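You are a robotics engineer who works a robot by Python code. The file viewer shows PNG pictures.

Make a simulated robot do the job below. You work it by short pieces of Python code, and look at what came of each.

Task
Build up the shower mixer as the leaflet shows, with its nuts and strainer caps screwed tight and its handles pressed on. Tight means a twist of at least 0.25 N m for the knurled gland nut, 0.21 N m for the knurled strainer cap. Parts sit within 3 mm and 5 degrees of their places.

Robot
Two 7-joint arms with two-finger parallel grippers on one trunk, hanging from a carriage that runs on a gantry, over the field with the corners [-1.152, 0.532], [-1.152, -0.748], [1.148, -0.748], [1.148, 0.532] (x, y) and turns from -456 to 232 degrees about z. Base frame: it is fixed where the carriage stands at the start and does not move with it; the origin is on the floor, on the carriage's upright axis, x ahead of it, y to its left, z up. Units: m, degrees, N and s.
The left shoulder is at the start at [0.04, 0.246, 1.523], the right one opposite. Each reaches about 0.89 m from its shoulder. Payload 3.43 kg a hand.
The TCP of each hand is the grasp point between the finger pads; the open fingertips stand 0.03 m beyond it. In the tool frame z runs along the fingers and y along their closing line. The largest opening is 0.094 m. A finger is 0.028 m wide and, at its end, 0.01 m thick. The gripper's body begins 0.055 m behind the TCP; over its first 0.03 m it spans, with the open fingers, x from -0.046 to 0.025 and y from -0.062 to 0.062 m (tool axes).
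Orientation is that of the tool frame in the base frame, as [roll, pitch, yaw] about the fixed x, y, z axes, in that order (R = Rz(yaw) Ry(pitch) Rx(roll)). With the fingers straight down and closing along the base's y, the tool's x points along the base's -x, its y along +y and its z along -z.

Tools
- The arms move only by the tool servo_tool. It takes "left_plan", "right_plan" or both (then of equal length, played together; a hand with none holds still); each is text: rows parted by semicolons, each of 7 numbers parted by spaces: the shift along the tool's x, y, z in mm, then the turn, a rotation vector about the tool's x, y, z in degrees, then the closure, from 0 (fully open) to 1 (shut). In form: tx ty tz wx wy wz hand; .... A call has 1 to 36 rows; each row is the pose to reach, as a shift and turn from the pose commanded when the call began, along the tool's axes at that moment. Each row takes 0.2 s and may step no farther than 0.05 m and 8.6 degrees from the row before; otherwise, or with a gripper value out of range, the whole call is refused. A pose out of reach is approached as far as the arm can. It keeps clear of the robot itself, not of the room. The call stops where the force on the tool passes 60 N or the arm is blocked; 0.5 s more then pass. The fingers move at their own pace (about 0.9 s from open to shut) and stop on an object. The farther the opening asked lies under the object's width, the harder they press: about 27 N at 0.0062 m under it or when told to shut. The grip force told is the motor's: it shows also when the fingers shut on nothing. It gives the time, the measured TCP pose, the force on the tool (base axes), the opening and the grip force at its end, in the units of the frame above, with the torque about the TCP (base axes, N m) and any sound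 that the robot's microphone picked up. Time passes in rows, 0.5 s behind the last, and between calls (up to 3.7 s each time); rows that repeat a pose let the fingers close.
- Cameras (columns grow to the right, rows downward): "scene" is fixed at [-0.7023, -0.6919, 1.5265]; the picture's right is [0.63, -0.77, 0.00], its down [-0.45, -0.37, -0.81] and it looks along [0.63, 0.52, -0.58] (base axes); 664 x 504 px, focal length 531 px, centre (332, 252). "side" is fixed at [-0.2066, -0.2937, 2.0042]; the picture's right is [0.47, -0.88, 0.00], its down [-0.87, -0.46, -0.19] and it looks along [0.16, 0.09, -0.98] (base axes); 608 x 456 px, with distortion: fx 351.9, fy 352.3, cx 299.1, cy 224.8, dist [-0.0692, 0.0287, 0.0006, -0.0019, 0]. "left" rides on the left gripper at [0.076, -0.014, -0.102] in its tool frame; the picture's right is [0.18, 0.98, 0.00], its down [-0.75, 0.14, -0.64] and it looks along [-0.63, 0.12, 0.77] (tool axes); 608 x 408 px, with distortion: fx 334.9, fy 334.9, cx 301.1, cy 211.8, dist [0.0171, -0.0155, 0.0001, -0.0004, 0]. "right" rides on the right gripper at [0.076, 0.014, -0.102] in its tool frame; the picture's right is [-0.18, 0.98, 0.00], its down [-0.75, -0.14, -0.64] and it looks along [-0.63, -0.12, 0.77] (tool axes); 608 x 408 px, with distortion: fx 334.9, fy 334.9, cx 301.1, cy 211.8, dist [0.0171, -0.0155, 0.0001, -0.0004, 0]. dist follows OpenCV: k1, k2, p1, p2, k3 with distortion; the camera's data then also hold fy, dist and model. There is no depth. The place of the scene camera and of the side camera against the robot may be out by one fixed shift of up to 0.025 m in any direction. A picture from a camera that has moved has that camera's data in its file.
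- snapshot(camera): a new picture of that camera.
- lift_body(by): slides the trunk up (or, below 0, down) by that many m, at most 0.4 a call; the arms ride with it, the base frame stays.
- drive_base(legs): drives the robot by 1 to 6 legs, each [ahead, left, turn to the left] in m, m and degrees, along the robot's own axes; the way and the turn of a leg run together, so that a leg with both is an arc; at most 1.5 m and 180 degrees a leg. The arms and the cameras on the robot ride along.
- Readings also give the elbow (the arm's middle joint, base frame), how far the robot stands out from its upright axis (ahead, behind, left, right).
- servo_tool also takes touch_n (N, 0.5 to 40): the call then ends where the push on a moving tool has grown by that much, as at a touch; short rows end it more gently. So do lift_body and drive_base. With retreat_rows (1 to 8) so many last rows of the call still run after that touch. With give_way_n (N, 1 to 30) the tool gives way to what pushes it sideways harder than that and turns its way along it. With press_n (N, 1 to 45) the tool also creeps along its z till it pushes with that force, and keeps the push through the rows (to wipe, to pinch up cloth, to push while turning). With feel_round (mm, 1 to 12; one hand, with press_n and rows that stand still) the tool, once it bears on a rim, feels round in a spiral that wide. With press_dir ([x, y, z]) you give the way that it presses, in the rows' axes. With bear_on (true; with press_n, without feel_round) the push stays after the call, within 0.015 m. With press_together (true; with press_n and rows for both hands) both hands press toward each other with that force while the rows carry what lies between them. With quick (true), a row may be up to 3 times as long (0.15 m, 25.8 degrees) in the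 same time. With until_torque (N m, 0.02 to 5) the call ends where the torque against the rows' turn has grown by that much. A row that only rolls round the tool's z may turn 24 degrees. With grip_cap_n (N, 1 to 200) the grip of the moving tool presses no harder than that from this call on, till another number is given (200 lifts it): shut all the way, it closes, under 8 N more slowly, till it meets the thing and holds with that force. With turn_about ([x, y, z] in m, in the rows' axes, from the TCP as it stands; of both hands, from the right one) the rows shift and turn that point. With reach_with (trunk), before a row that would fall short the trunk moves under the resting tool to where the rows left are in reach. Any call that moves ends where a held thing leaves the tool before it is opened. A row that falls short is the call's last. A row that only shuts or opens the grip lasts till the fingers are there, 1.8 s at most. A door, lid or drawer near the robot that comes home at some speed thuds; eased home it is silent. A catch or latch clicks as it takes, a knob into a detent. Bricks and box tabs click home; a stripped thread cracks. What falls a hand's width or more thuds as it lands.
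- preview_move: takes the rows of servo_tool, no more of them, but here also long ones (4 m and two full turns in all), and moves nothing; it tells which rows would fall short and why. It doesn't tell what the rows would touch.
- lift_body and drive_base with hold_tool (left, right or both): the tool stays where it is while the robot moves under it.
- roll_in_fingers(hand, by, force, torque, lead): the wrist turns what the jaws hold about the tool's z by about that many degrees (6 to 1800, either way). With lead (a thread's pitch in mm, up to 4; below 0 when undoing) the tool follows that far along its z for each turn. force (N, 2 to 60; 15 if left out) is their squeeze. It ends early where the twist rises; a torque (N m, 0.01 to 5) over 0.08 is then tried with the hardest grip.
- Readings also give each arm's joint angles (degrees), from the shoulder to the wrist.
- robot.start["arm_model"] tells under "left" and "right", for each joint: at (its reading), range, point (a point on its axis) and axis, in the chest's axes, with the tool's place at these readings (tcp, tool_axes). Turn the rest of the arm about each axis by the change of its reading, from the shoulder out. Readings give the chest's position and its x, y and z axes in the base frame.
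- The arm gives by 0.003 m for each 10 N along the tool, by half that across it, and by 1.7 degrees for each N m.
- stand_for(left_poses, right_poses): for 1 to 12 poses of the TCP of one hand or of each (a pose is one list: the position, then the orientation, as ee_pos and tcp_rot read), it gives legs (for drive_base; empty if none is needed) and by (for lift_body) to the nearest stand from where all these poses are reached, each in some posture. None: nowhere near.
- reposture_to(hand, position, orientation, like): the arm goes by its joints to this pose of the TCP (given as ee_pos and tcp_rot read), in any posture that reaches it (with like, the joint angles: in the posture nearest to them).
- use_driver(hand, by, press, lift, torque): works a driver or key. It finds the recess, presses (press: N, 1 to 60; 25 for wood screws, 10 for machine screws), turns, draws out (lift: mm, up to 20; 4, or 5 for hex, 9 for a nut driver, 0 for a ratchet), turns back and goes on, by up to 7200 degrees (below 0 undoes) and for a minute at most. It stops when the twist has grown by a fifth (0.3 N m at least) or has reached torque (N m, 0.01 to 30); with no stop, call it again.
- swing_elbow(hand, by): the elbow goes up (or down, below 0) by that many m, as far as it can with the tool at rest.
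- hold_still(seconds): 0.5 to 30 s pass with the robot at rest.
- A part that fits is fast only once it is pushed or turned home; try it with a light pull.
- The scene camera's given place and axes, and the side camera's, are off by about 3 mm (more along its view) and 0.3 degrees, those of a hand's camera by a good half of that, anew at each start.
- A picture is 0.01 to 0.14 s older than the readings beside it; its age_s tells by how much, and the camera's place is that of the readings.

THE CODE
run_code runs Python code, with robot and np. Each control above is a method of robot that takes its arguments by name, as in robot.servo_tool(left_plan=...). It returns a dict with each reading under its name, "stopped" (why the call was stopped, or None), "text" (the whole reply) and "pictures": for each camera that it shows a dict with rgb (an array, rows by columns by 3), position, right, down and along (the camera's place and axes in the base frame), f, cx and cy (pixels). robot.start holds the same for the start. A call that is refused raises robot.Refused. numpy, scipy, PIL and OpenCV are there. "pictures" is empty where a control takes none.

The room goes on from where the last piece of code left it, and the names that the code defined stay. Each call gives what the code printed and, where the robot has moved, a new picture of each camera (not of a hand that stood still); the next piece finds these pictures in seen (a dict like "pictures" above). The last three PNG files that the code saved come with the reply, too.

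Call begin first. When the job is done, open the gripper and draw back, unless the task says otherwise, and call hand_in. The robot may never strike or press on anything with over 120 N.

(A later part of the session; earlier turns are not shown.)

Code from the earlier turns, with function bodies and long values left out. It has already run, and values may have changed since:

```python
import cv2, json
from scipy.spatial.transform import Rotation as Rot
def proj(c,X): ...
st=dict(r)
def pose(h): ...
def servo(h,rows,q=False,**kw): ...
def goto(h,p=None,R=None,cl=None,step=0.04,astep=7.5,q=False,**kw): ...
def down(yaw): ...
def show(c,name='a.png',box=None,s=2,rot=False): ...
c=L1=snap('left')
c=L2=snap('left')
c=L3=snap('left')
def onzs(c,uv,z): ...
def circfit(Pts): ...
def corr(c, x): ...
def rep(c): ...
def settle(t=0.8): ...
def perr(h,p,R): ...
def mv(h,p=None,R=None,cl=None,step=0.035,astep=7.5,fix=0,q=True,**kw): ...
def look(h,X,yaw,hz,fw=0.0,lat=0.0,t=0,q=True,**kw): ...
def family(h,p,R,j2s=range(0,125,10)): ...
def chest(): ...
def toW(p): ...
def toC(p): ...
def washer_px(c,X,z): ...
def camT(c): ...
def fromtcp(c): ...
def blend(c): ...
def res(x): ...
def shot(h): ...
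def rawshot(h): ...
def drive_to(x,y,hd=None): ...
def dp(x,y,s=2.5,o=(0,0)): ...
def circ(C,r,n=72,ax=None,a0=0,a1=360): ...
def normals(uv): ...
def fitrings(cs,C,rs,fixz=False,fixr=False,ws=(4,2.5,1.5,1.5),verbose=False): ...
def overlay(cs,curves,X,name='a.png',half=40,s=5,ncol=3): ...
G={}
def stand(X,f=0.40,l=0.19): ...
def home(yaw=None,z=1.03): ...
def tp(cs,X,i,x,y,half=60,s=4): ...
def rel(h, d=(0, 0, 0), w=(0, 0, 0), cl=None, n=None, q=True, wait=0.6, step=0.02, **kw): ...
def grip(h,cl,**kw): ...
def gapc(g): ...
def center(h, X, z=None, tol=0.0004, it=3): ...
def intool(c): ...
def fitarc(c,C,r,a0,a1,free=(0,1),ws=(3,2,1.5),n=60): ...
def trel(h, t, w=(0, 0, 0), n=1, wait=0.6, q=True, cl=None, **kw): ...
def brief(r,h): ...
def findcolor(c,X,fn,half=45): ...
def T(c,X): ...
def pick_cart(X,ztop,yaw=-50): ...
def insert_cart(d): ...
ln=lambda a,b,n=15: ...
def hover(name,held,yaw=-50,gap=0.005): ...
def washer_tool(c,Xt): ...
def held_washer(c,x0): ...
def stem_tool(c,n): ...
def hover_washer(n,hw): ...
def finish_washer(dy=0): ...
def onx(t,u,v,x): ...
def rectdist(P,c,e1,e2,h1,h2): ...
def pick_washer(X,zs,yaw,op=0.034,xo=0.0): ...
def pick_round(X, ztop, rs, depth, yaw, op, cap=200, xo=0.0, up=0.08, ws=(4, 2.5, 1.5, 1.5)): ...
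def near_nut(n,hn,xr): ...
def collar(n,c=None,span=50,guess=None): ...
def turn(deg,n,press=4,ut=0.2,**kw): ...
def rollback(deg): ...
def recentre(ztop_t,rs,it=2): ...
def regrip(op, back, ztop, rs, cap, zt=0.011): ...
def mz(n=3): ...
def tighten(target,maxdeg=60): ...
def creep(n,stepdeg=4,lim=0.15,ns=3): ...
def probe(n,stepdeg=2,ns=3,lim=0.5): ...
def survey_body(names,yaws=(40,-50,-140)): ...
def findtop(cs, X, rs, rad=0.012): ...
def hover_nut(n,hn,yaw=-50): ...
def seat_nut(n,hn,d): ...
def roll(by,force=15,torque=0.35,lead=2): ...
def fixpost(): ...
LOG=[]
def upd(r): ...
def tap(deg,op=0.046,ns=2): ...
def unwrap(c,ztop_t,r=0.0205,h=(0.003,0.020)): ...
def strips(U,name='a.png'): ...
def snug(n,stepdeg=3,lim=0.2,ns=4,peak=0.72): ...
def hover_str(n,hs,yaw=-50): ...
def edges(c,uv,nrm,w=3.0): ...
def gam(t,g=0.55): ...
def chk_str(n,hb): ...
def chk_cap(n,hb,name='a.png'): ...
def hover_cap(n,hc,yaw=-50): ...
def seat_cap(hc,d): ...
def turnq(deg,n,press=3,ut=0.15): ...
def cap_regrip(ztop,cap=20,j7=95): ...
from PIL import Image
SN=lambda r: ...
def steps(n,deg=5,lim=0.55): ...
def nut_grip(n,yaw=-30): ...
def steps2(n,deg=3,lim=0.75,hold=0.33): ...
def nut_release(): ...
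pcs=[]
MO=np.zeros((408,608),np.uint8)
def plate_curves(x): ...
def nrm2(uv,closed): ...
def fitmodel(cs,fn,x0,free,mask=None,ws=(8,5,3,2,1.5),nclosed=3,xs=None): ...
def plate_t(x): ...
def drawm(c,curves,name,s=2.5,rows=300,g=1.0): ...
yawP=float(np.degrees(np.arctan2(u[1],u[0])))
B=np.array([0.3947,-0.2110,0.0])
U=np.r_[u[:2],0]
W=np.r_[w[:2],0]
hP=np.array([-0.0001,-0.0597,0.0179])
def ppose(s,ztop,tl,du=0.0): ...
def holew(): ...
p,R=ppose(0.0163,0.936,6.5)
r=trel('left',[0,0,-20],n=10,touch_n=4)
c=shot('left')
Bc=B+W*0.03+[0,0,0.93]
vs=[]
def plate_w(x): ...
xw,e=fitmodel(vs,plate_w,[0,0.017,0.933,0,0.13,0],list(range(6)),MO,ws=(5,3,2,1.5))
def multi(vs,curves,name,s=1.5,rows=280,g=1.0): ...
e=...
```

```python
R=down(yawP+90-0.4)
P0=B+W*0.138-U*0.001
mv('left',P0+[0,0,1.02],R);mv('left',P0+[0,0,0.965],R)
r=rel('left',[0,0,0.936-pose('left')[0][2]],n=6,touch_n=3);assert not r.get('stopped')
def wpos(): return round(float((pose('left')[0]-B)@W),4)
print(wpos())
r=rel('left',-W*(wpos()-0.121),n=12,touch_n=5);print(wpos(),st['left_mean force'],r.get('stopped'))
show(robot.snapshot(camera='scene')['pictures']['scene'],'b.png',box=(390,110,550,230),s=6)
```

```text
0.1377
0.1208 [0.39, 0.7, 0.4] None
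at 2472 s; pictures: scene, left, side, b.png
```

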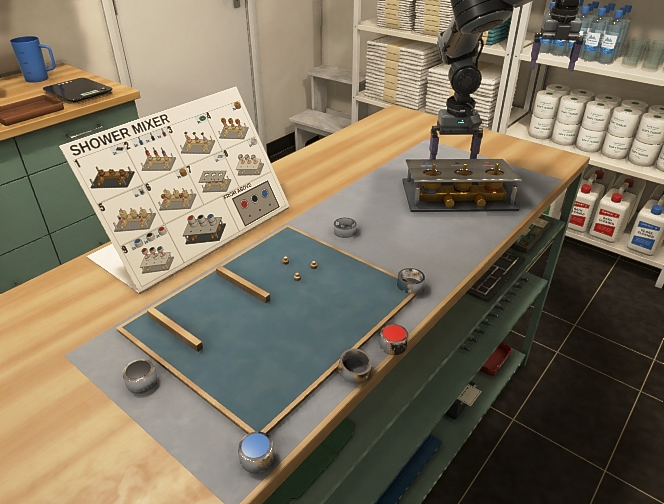

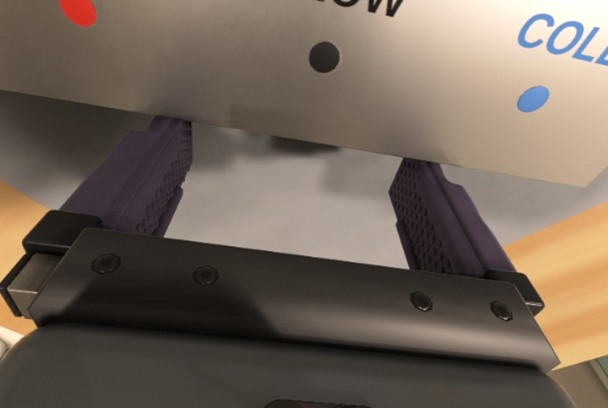

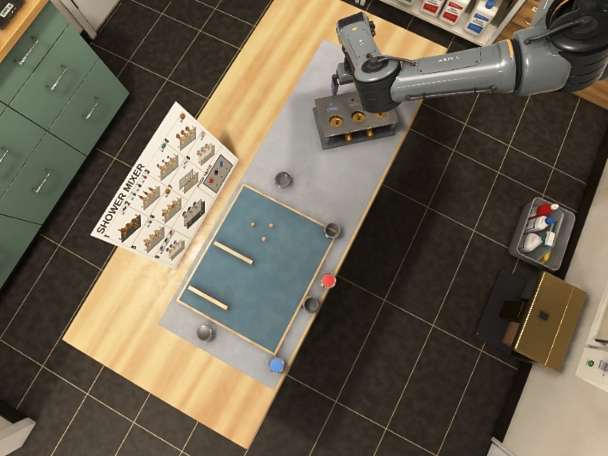

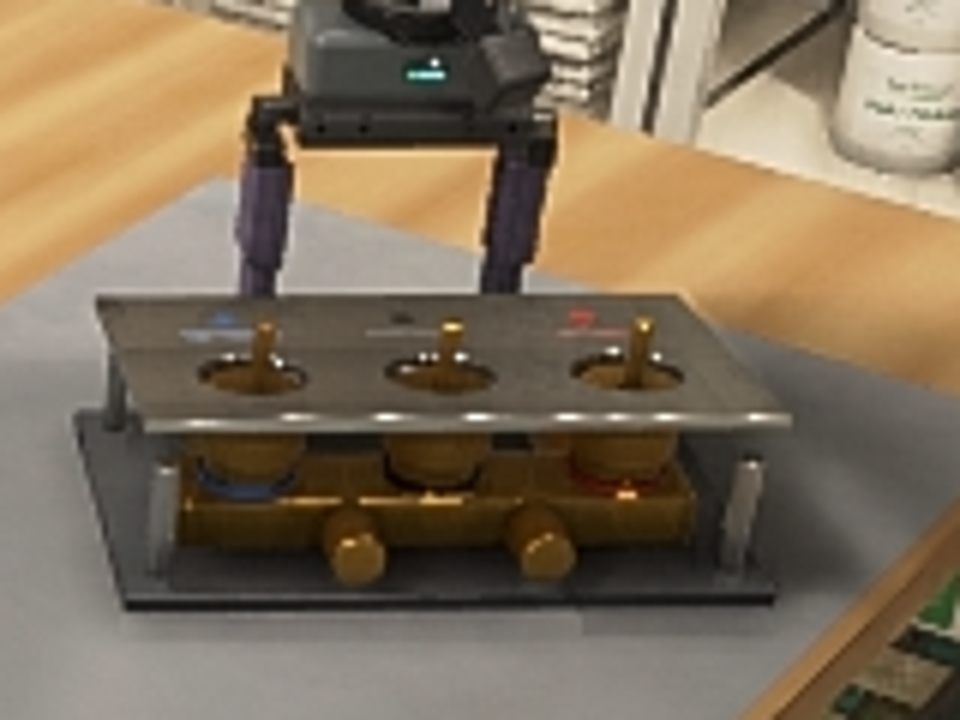

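```python
ims=[]
def sc(): return robot.snapshot(camera='scene')['pictures']['scene']['rgb'][145:215,395:535]
for k in range(5):
    r=rel('left',-W*0.0015,n=3,touch_n=5);print(wpos(),st['left_mean force'],r.get('stopped'))
    ims.append(sc())
    d_=np.abs(ims[-1].astype(float)-ims[max(0,len(ims)-2)]).mean();print(d_)
    if r.get('stopped') or wpos()<0.1135: break
if len(ims)%2: ims.append(ims[0]*0)
im=np.vstack([np.hstack(ims[i:i+2]) for i in range(0,len(ims),2)])
Image.fromarray(im).resize((im.shape[1]*5,im.shape[0]*5),Image.BICUBIC).save('b.png')
```

```text
0.119 [1.01, 0.38, 0.73] None
0.0
0.1175 [0.63, 0.57, 0.23] None
2.924455782312925
0.1162 [0.87, 0.59, 0.51] None
3.1129931972789118
0.1154 [0.34, 0.2, 0.01] None
9.55
0.1137 [-0.13, 0.34, 0.28] None
2.8112925170068026
at 2479 s; pictures: scene, left, side, b.png
```

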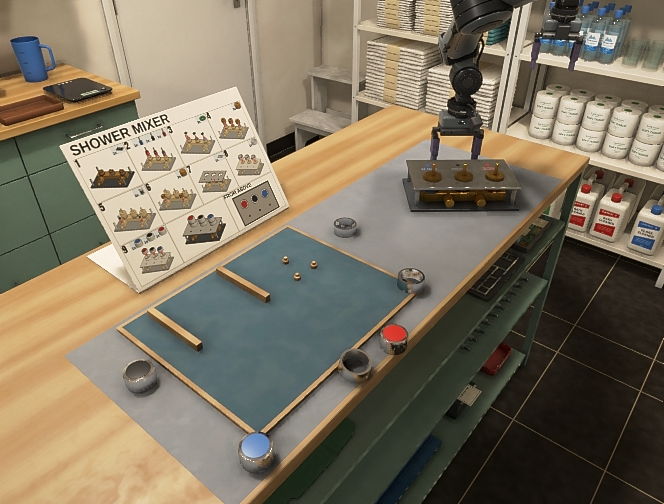

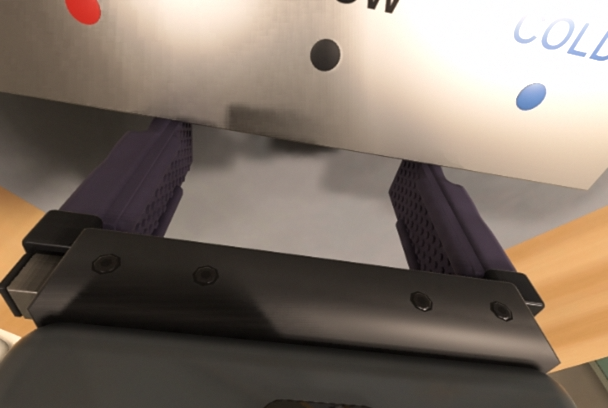

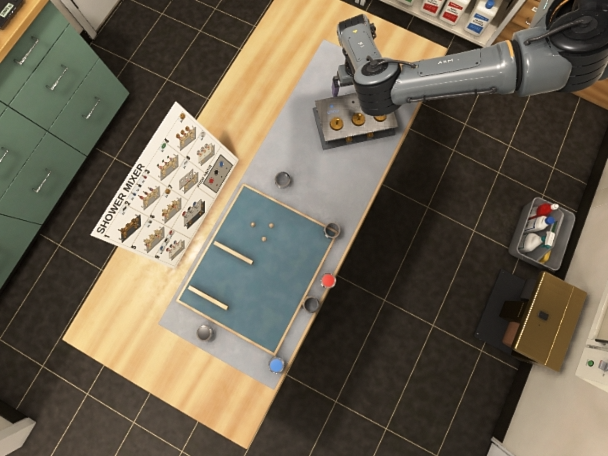

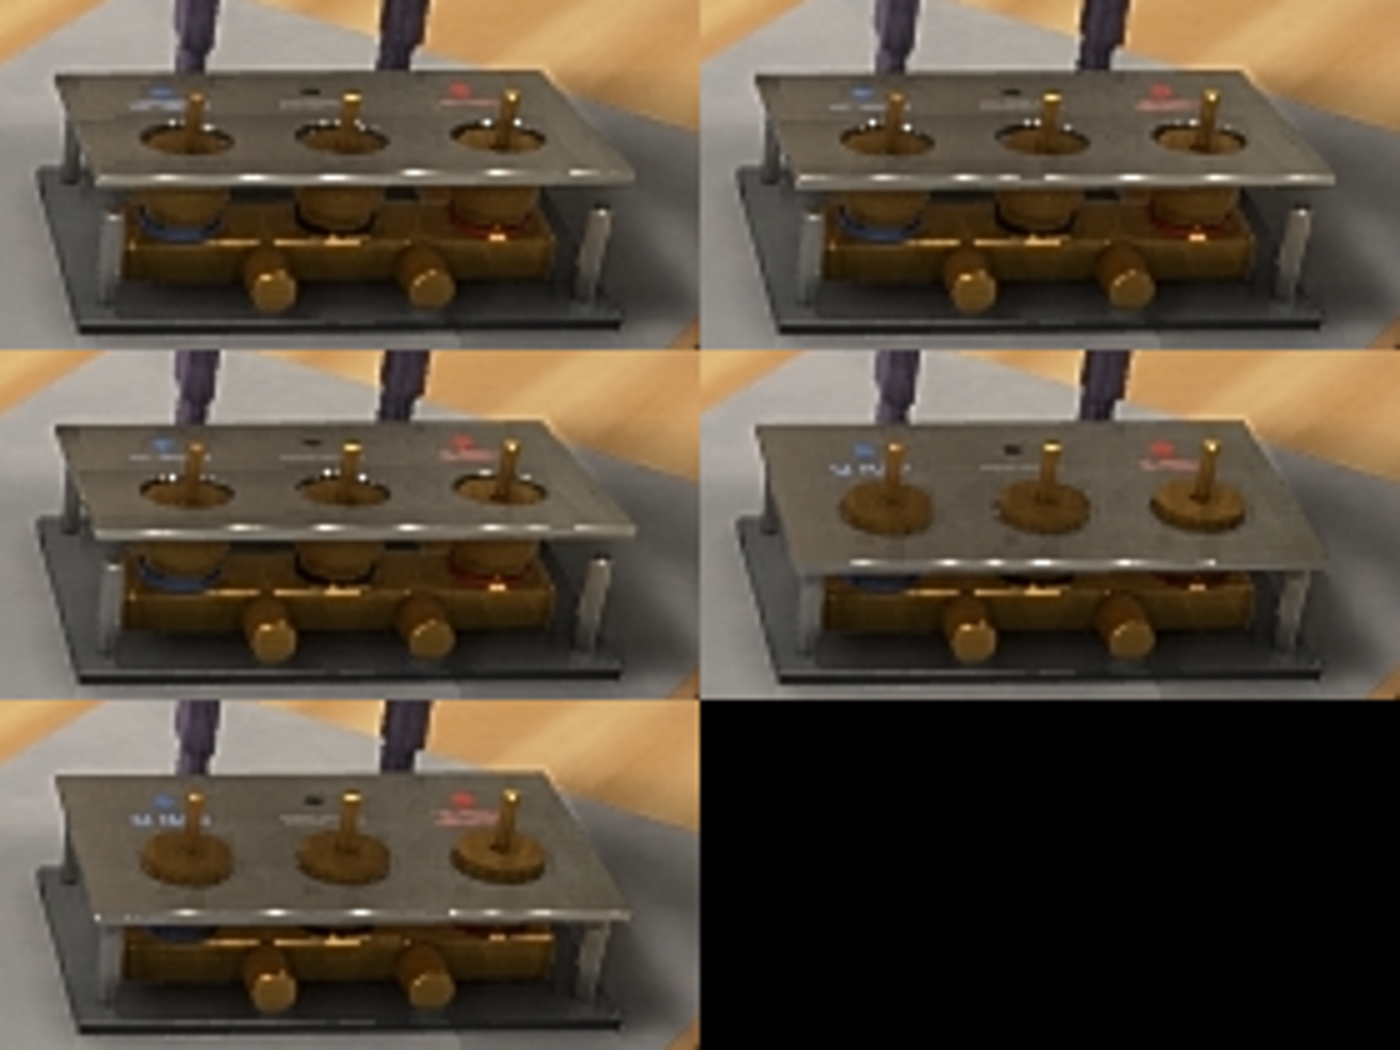

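```python
rel('left',W*0.008,n=3);rel('left',[0,0,0.10])
vs=[]
Bc=B+W*0.02+[0,0,0.93]
vs.append(look('left',Bc,yawP+90,0.12,fw=0.05));fixpost()
vs.append(look('left',Bc,yawP,0.13,fw=0.06))
vs.append(look('left',Bc,yawP-90,0.12,fw=0.04));fixpost()
mv('left',None,down(yawP))
def plate_e(x): return plate_w(x)[3:]
xw,e=fitmodel(vs,plate_e,[0,0.0,0.922,0,0.0,0],list(range(6)),MO,ws=(5,3,2,1.5),nclosed=0);print(xw,np.degrees(xw[3:]),e)
multi(vs,plate_w(xw),'a.png')
for n in ('red','black','blue'):
    k=[c for c in vs if proj(c,G[n+'_tip'])[1]>10 and not MO[int(proj(c,G[n+'_tip'])[1]),int(proj(c,G[n+'_tip'])[0])]]
    x,e=fitrings(k,[*G[n][:2],0.9595],[0.0038],fixz=True,fixr=True,ws=(3,2,1.5));print(n,len(k),(x[:3]-B)@U,(x[:3]-B)@W,e)
print(LOG[-5:])
```

```text
[-0.0018 -0.0006  0.9221 -0.013  -0.0035  0.003 ] [-0.7459 -0.2017  0.1697] 0.2744081251163917
red 1 0.07423053303730501 0.00016383756481979102 0.24861553589169785
black 3 -0.001305632897293951 0.00023444802859586922 0.40438076123725936
blue 1 -0.07467540272857086 0.0005459572266607603 0.15173485269576392
[(1647.3, 'the left tool went since the first touch: [0.0002, 0.0006, -0.0049]'), (1967.7, 'the left tool went since the first touch: [0.0001, -0.0009, -0.0047]')]
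at 2495 s; pictures: scene, left, side, a.png
```

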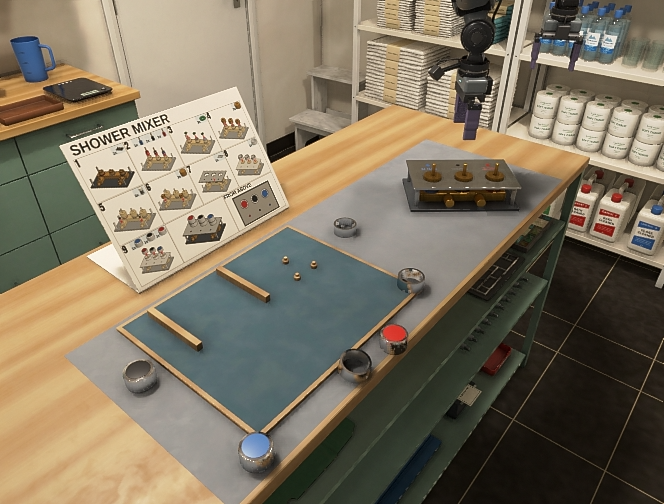

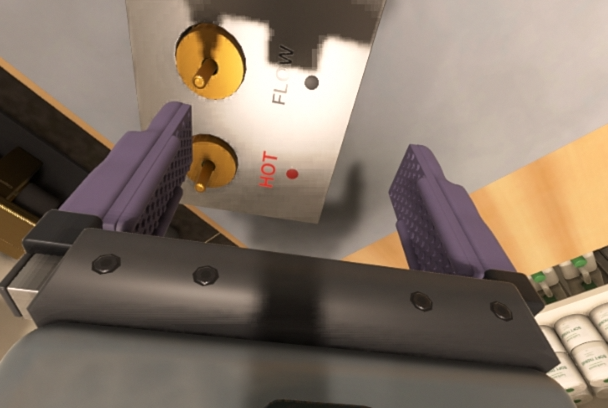

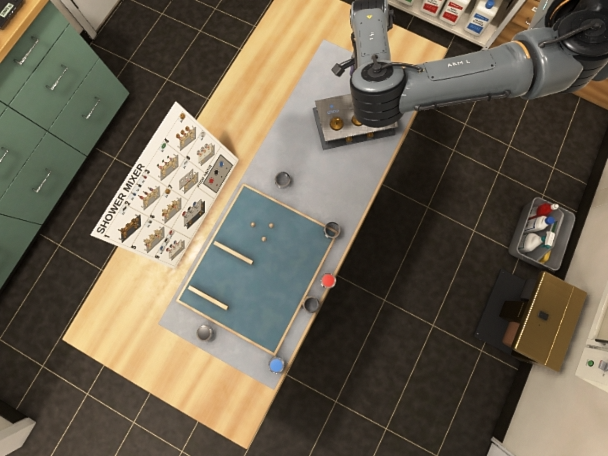

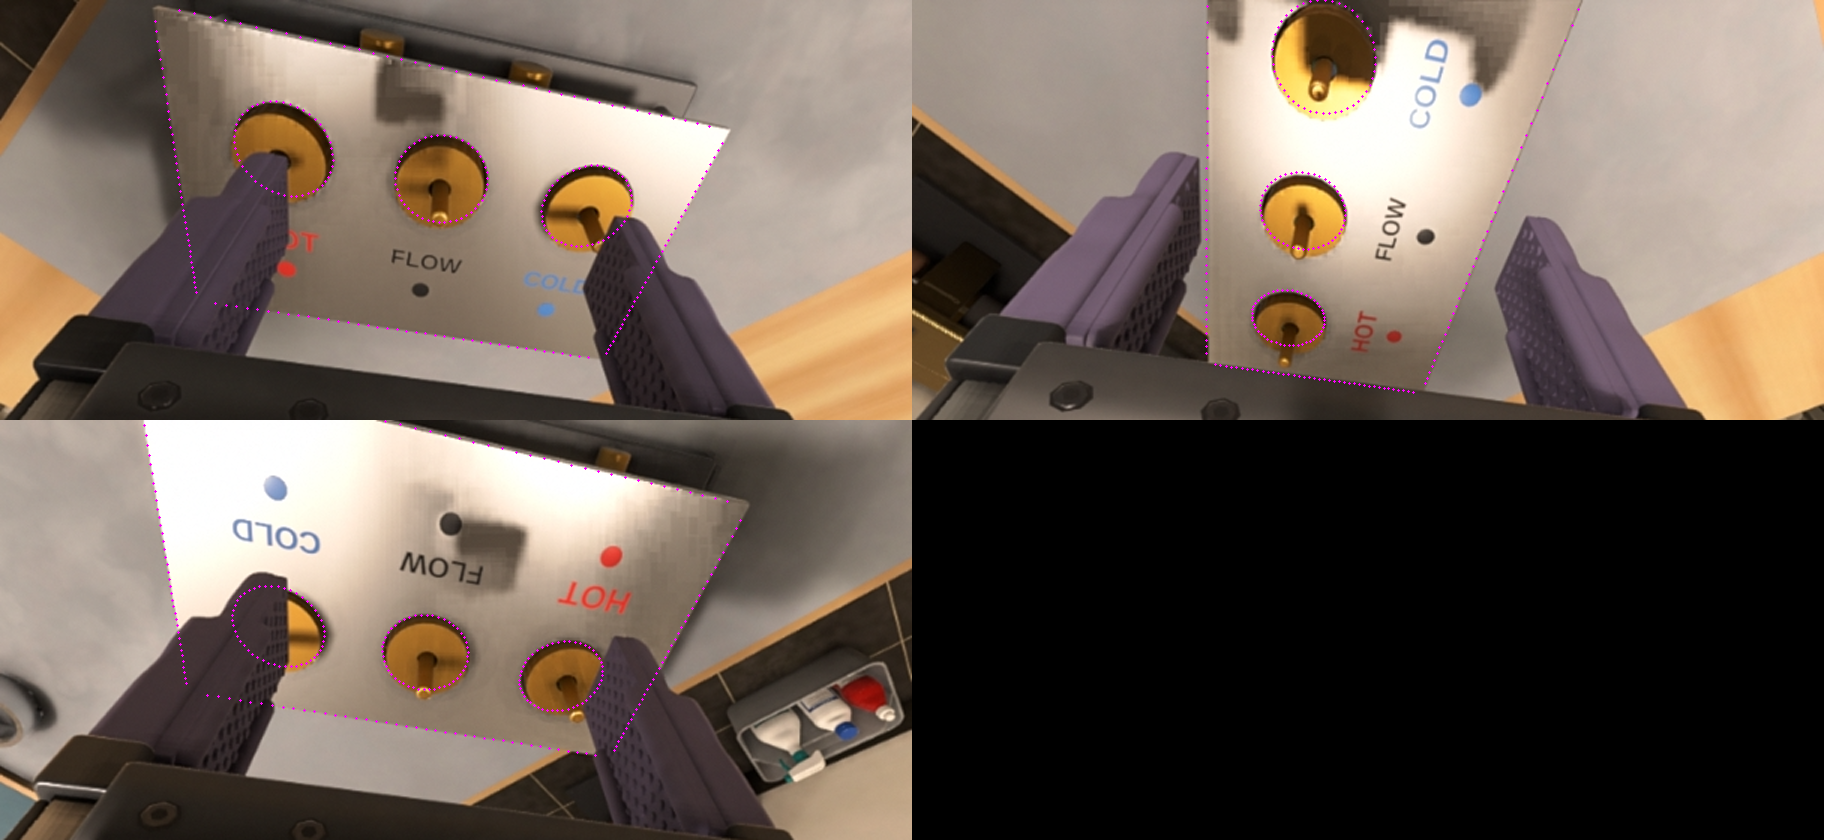

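```python
home(-50,1.06)
Sx=np.array([0.102,-0.082,0.882])
stand(Sx+[0,-0.03,0]);fixpost()
cs=[look('left',Sx,yaw,0.085,fw=0.01) for yaw in (-50,-140)]
mv('left',None,down(-50));fixpost()
cs.append(look('left',Sx,40,0.085,fw=0.01))
cs.append(look('left',Sx,40,0.05,fw=0.06,t=25))
mv('left',Sx+[0,0,0.15],down(0))
overlay(cs,[],Sx,'a.png',half=70,s=4,ncol=2)
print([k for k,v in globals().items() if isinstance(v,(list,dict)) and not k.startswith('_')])
```

```text
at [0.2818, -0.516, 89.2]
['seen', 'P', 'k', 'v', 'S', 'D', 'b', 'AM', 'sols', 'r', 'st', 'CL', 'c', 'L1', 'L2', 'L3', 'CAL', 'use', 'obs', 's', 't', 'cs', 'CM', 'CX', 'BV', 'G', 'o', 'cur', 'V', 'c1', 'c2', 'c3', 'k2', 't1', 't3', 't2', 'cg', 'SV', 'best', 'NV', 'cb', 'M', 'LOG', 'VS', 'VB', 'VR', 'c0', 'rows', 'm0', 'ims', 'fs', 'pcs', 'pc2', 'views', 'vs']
at 2521 s; pictures: scene, right, left, side, a.png
```

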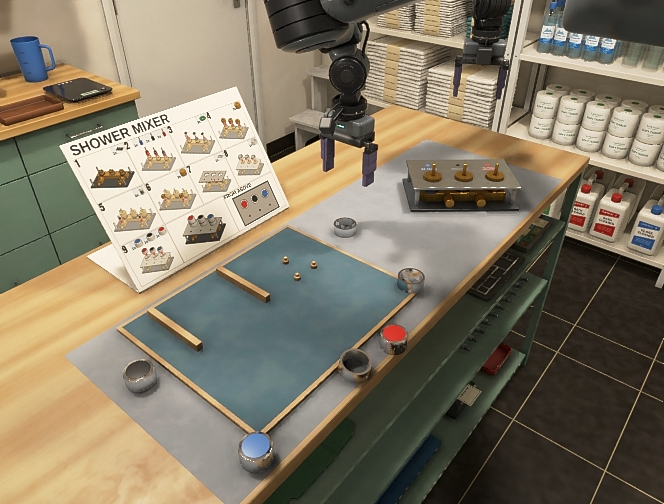

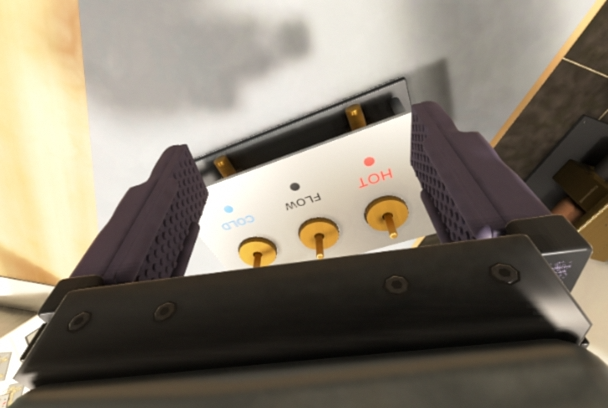

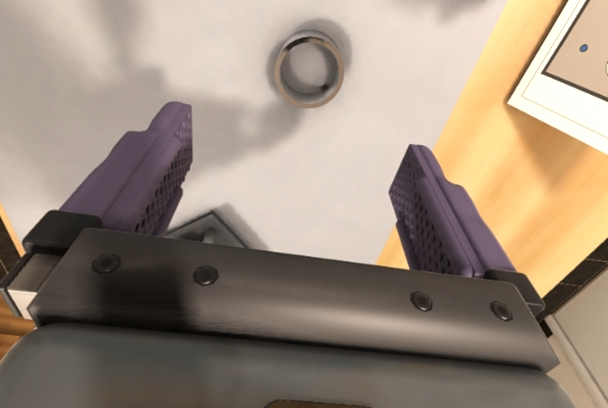

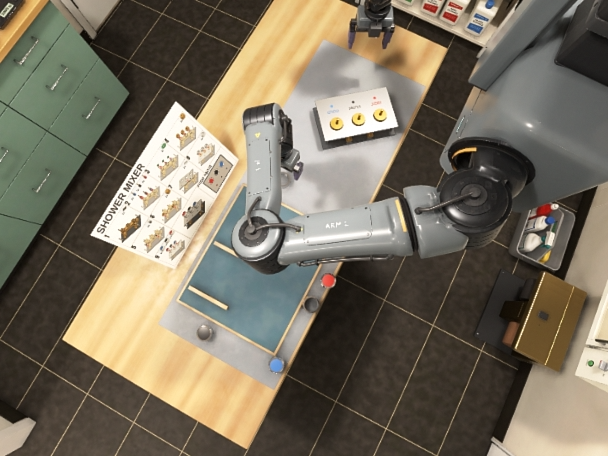

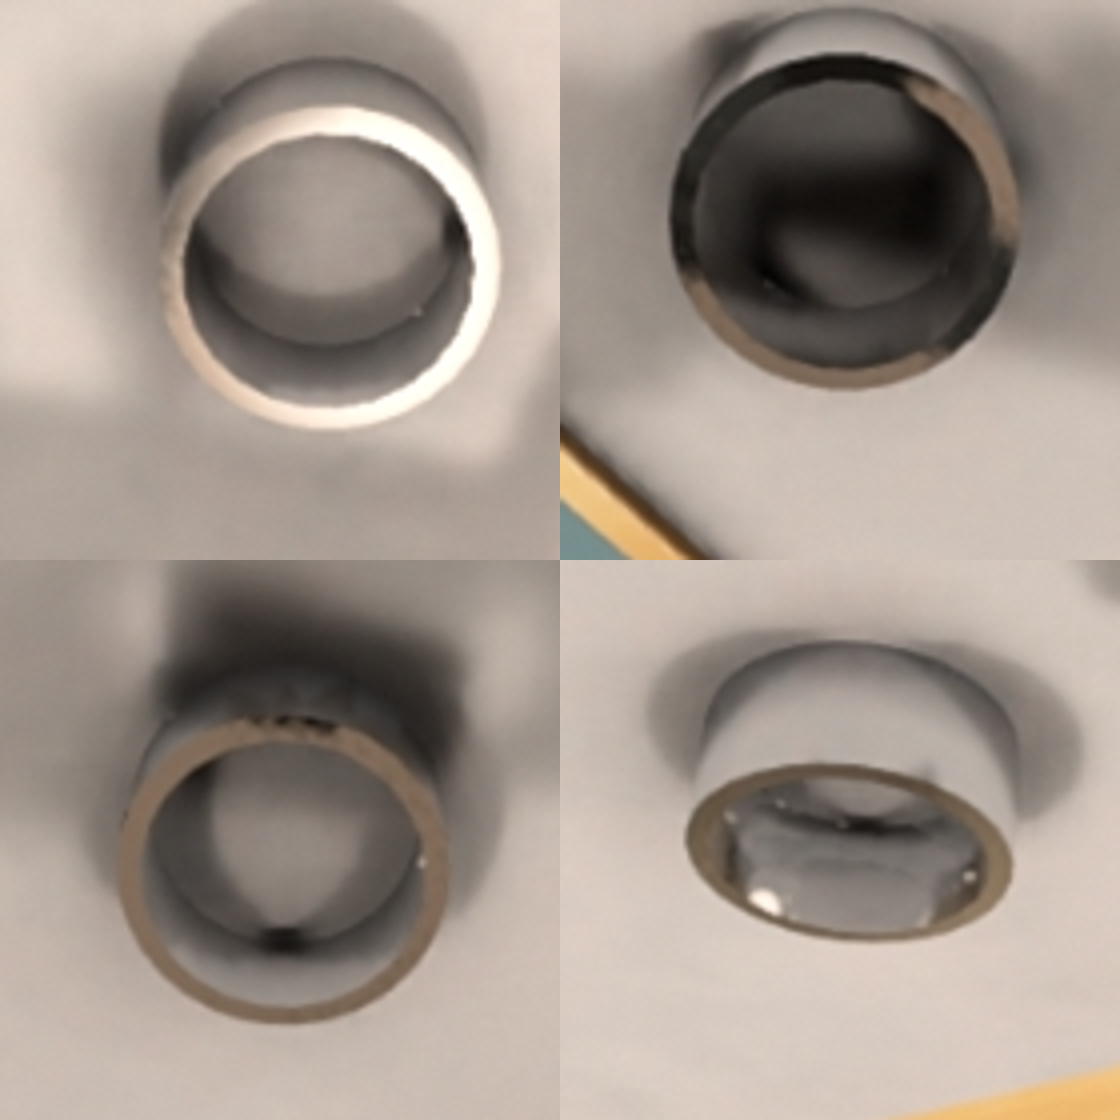

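```python
x,e=findtop(cs[:3],Sx,[0.026,0.022]);print(x,e)
x,e=fitrings(cs,x[:3],[0.026,0.022]);print(x,e);SL=x.copy()
overlay(cs,[circ(x[:3],x[3],48),circ(x[:3],x[4],48),circ([x[0],x[1],0.8605],x[3],48)],x[:3],'a.png',half=70,s=4,ncol=2)
im=np.vstack([np.hstack([np.rot90(L1['rgb'],2),np.rot90(L2['rgb'],2)]),np.hstack([np.rot90(L3['rgb'],2),np.rot90(pcs[3]['rgb'],2)])])
Image.fromarray(im).resize((1824,1224),Image.BICUBIC).save('b.png')
```

```text
[ 0.1063 -0.0768  0.882   0.026   0.022 ] 0.3809557272644032
[ 0.1065 -0.0766  0.8811  0.0256  0.0219] 0.14419975970707458
at 2521 s; pictures: a.png, b.png
```

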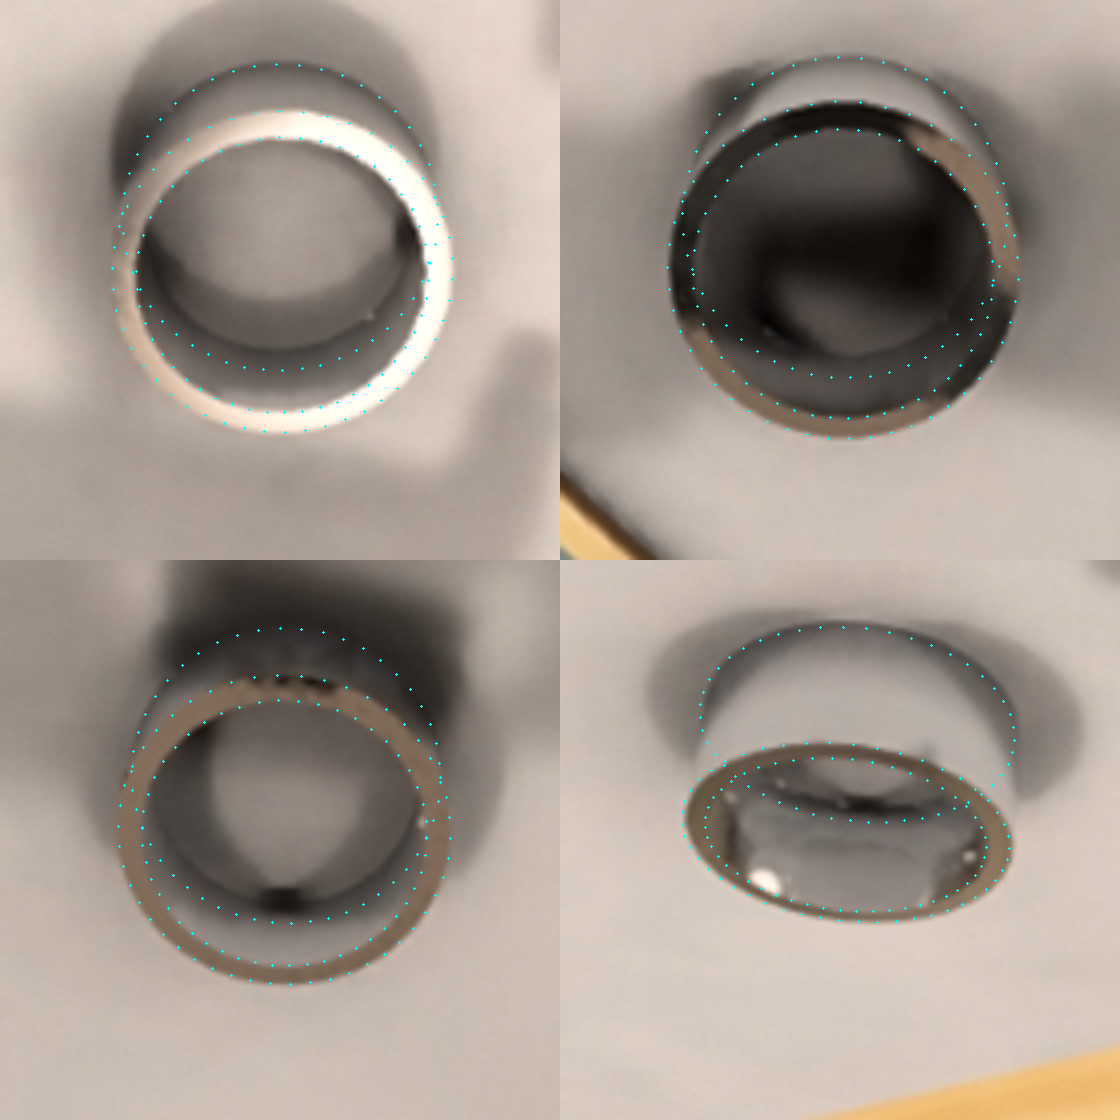

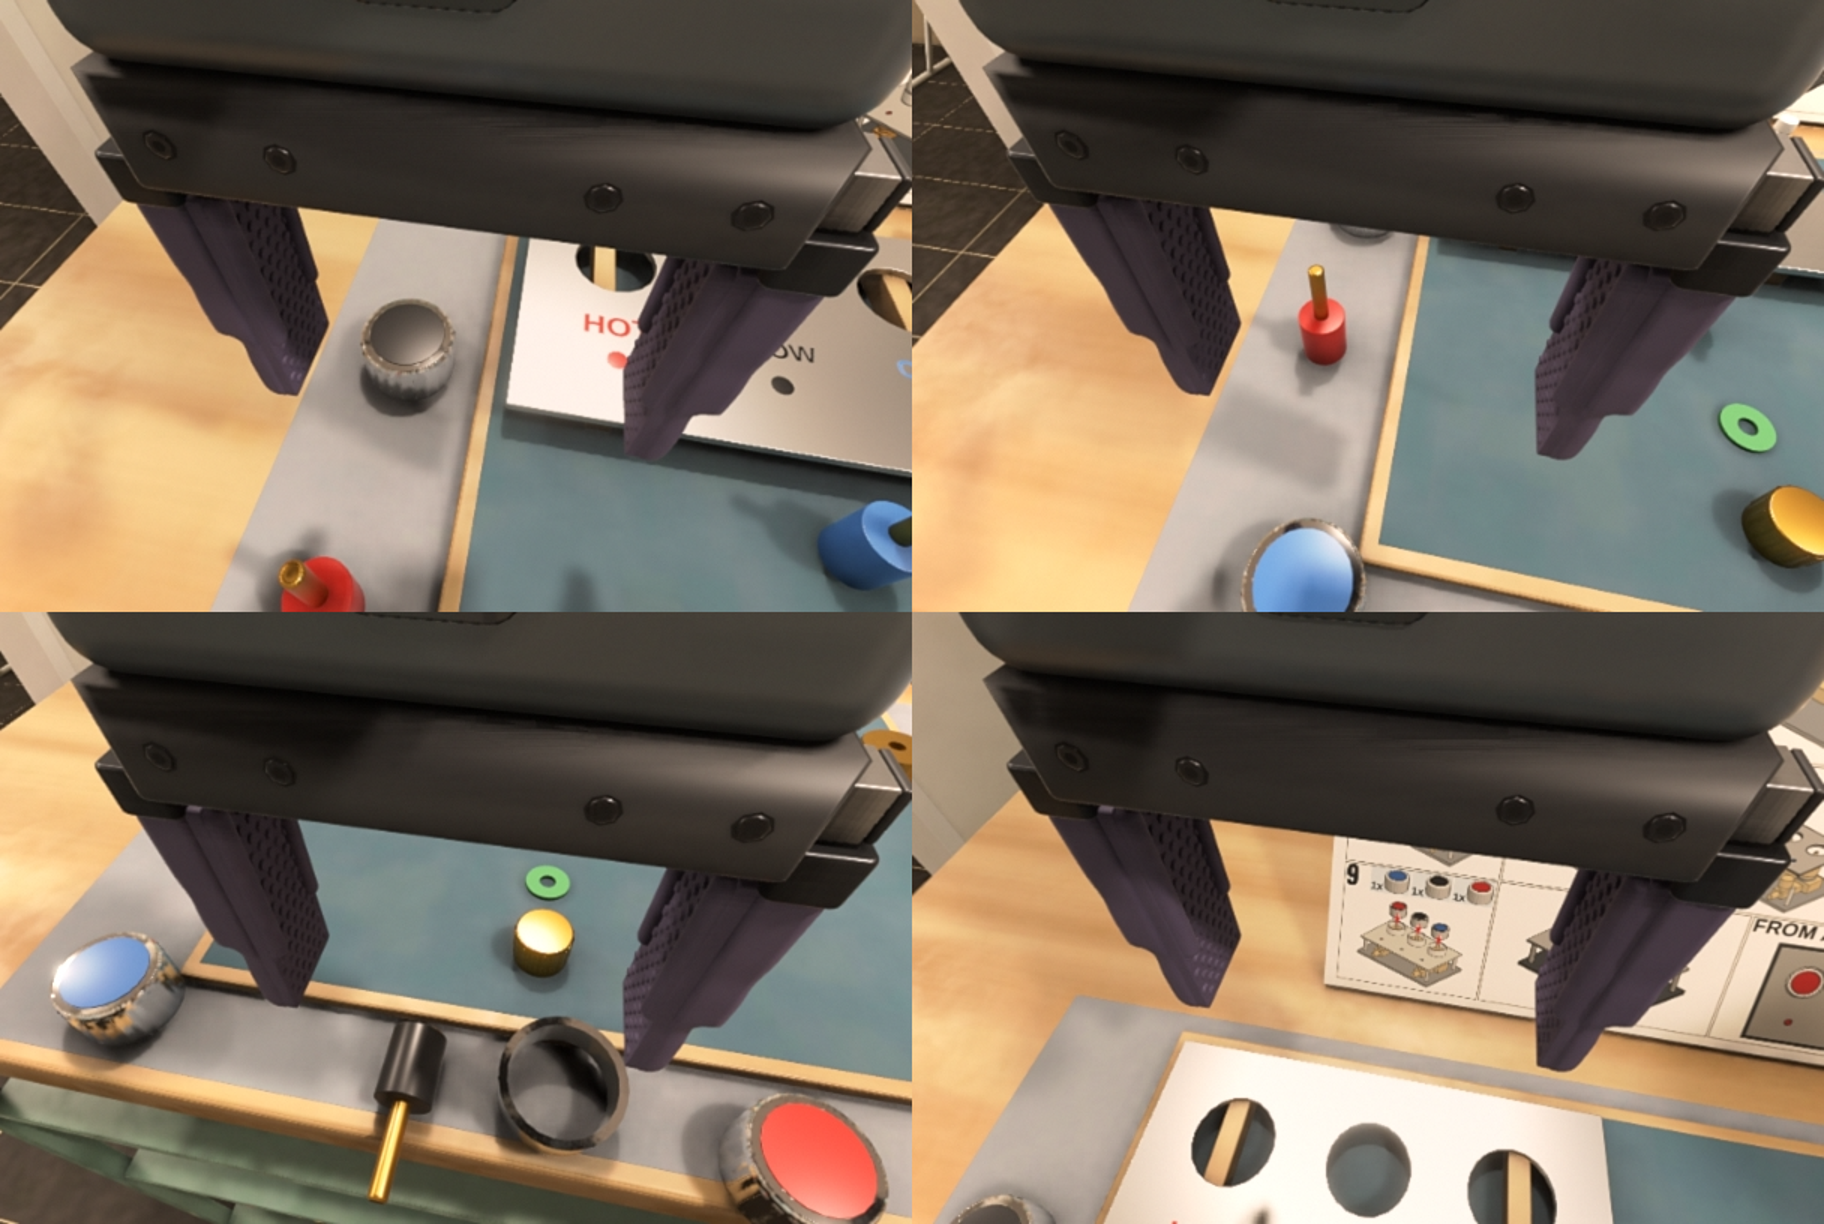

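```python
RS=[0.0256,0.0219]
mv('left',None,down(-50));fixpost()
hs=pick_round(SL[:3],0.881,RS,0.013,-50,0.066)
print(st['left_finger_gap'])
home(-50,1.05)
def hover_sl(n,hs):
    X=G[n];stand(X);fixpost()
    mv('left',[X[0],X[1],1.04],down(yawP))
    mv('left',[X[0],X[1],0.966+0.0205+hs[2]],down(yawP))
    c=shot('left');t=intool(c);Xs=T(c,[X[0],X[1],0.930])
    xr,e=fitarc(gam(t),Xs,0.0208,-60,60);print('nut',Xs,xr,e)
    Xt=T(c,[X[0],X[1],0.9595]);xt,e=fitrings([t],Xt,[0.0038],fixz=True,fixr=True,ws=(3,2,1.5));print('tip',xt,e)
    x3,e=fitrings([t],hs,RS,fixz=True,fixr=True,ws=(2.5,1.5,1.5));print('sleeve',x3,e)
    overlay([gam(t)],[circ(xr[:3],.0208,48),circ(xt[:3],.0038,16)]+[circ(x3[:3],r_,48) for r_ in RS],[0,0,.04],'a.png',half=90,s=5)
    return xr,xt,x3
xr,xt,x3=hover_sl('black',hs)
```

```text
top in tool [-0.0002  0.      0.045   0.0256  0.0219] 0.12703682959345736
[ 0.0013 -0.0017  0.0173  0.0256  0.0219] 0.11488009495994173 [ 0.1072 -0.0773  0.8983]
gap 0.0483 force 26.9 [0.18, 0.0, 0.1]
held [-0.0002 -0.0009  0.017   0.0256  0.0219] 0.12919285677213382
0.0483
at [0.5867, -0.6098, 89.4]
nut [0.0009 0.0005 0.074 ] [0.0004 0.     0.074  0.0208] 0.24054756790680598
tip [ 0.0009 -0.0004  0.0445  0.0038] 0.28532534521889674
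sleeve [-0.0001 -0.0009  0.017   0.0256  0.0219] 0.15015510177445274
at 2546 s; pictures: scene, right, left, side, c.png, a.png
```

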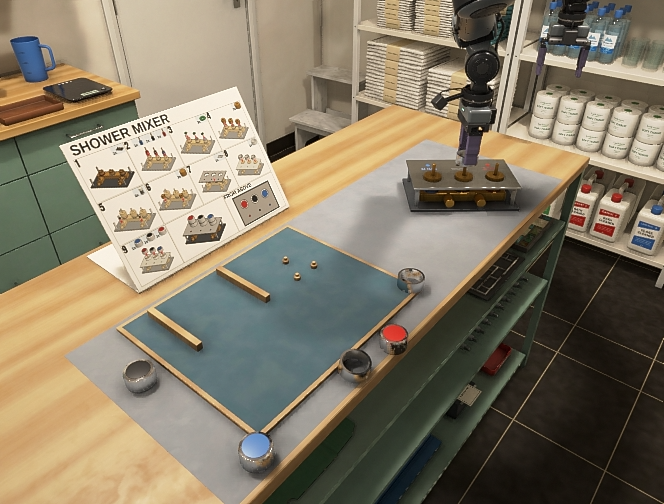

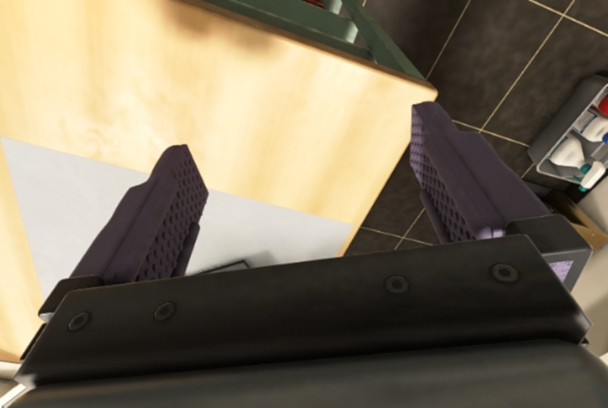

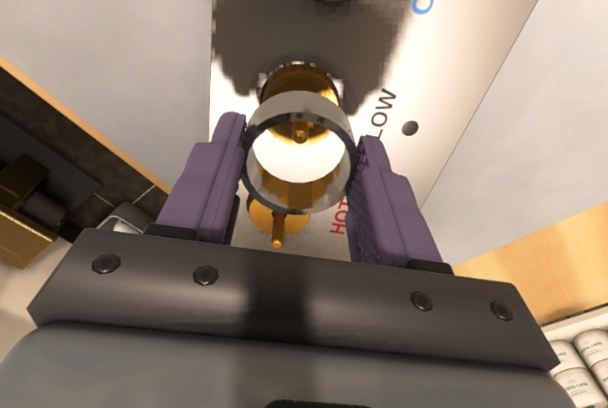

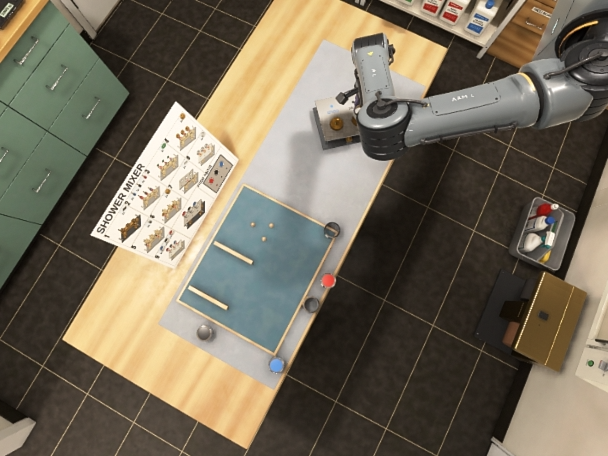

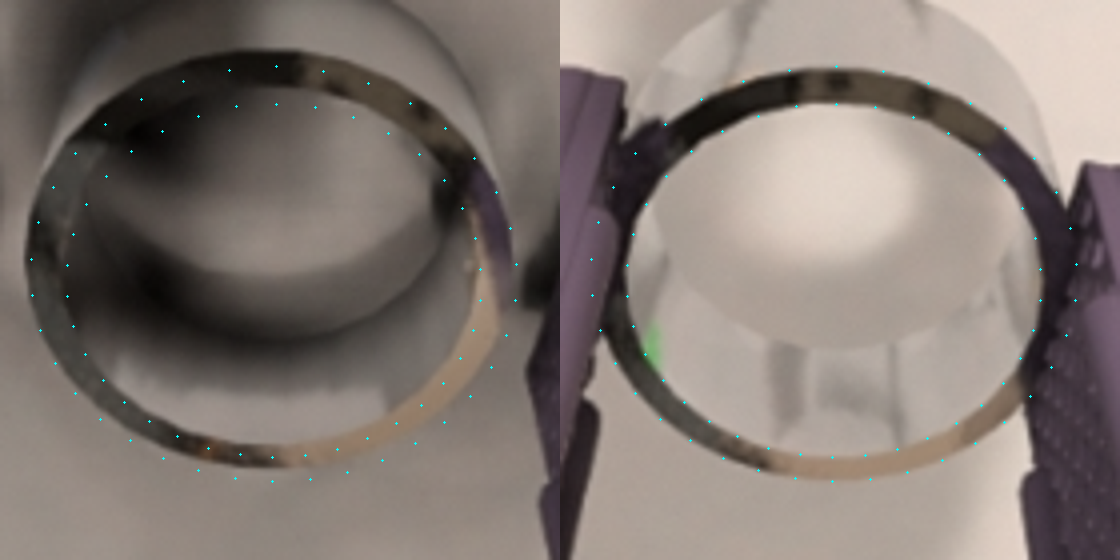

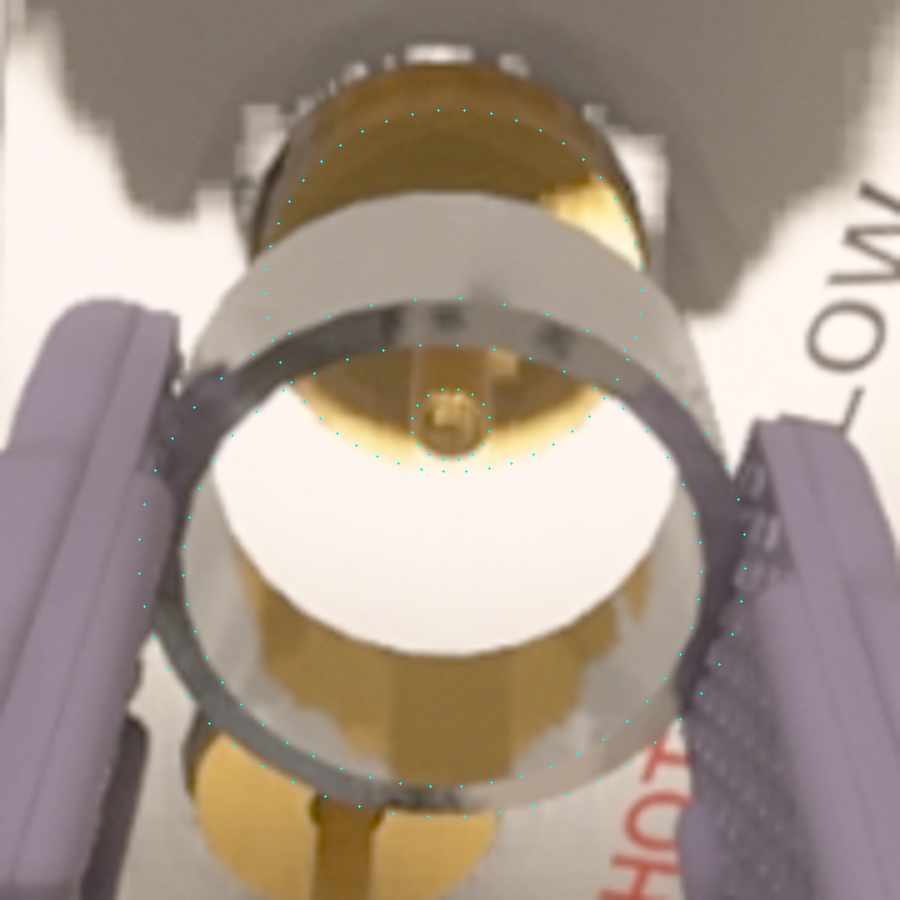

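```python
def near_sl(n,hs,xr):
    X=G[n]
    trel('left',[(xr[0]-hs[0])*1000,(xr[1]-hs[1])*1000,(xr[2]-hs[2]-0.0205-0.003)*1000],n=6,touch_n=3)
    for i in range(3):
        c=shot('left');t=gam(intool(c));Xs=T(c,[X[0],X[1],0.930])
        x2,e=fitarc(t,[hs[0],hs[1],Xs[2]],0.0208,125,235)
        xt,e2=fitrings([t],[hs[0],hs[1],Xs[2]-0.0295],[0.0038],fixz=True,fixr=True,ws=(4,2.5,1.5))
        print('nut',(x2[:3]-hs)*1000,e,'tip',(xt[:3]-hs)*1000,e2)
        d=((x2[:2]+xt[:2])/2-hs[:2])*1000
        if np.linalg.norm(d)<0.6 or i==2 or np.linalg.norm(d)>3: break
        trel('left',[d[0]*0.8,d[1]*0.8,0])
    overlay([t],[circ(x2[:3],.0208,48),circ(xt[:3],.0038,16)],[0,0,.025],'a.png',half=90,s=5)
    return d
def down_sl(hs):
    r=trel('left',[0,0,13],n=13,touch_n=2.5)
    zb=pose('left')[0][2]-hs[2]-0.0205
    print('sleeve bottom',zb,st['left_mean force'],r.get('stopped'));return zb
d=near_sl('black',hs,xr)
if np.linalg.norm(d)<1: zb=down_sl(hs)
```

```text
nut [-0.5949 -0.1472 23.1159] 0.10894437104994417 tip [ 0.2592 -0.316  -6.3841] 0.3442421044720614
left pos [ 0.3948 -0.2094  0.9635] rot [179.7, 0.1, 130.9] F [0.0, 0.8, 0.2] M [-0.01, -0.04, 0.03] gap 0.0483 g 27.2 q [  68   38 -108   98  -60  -21    9]
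  >> stops so far: 1 | stopped in row 8 (left hand): the force on the tool changed by as much as was asked; the commanded pose now lies on the row's line, as far along as the tool got
sleeve bottom 0.9260177825479382 [0.07, -0.15, 0.08] stopped in row 8 (left hand): the force on the tool changed by as much as was asked; the commanded pose now lies on the row's line, as far along as the tool got
at 2552 s; pictures: scene, left, side, a.png
```

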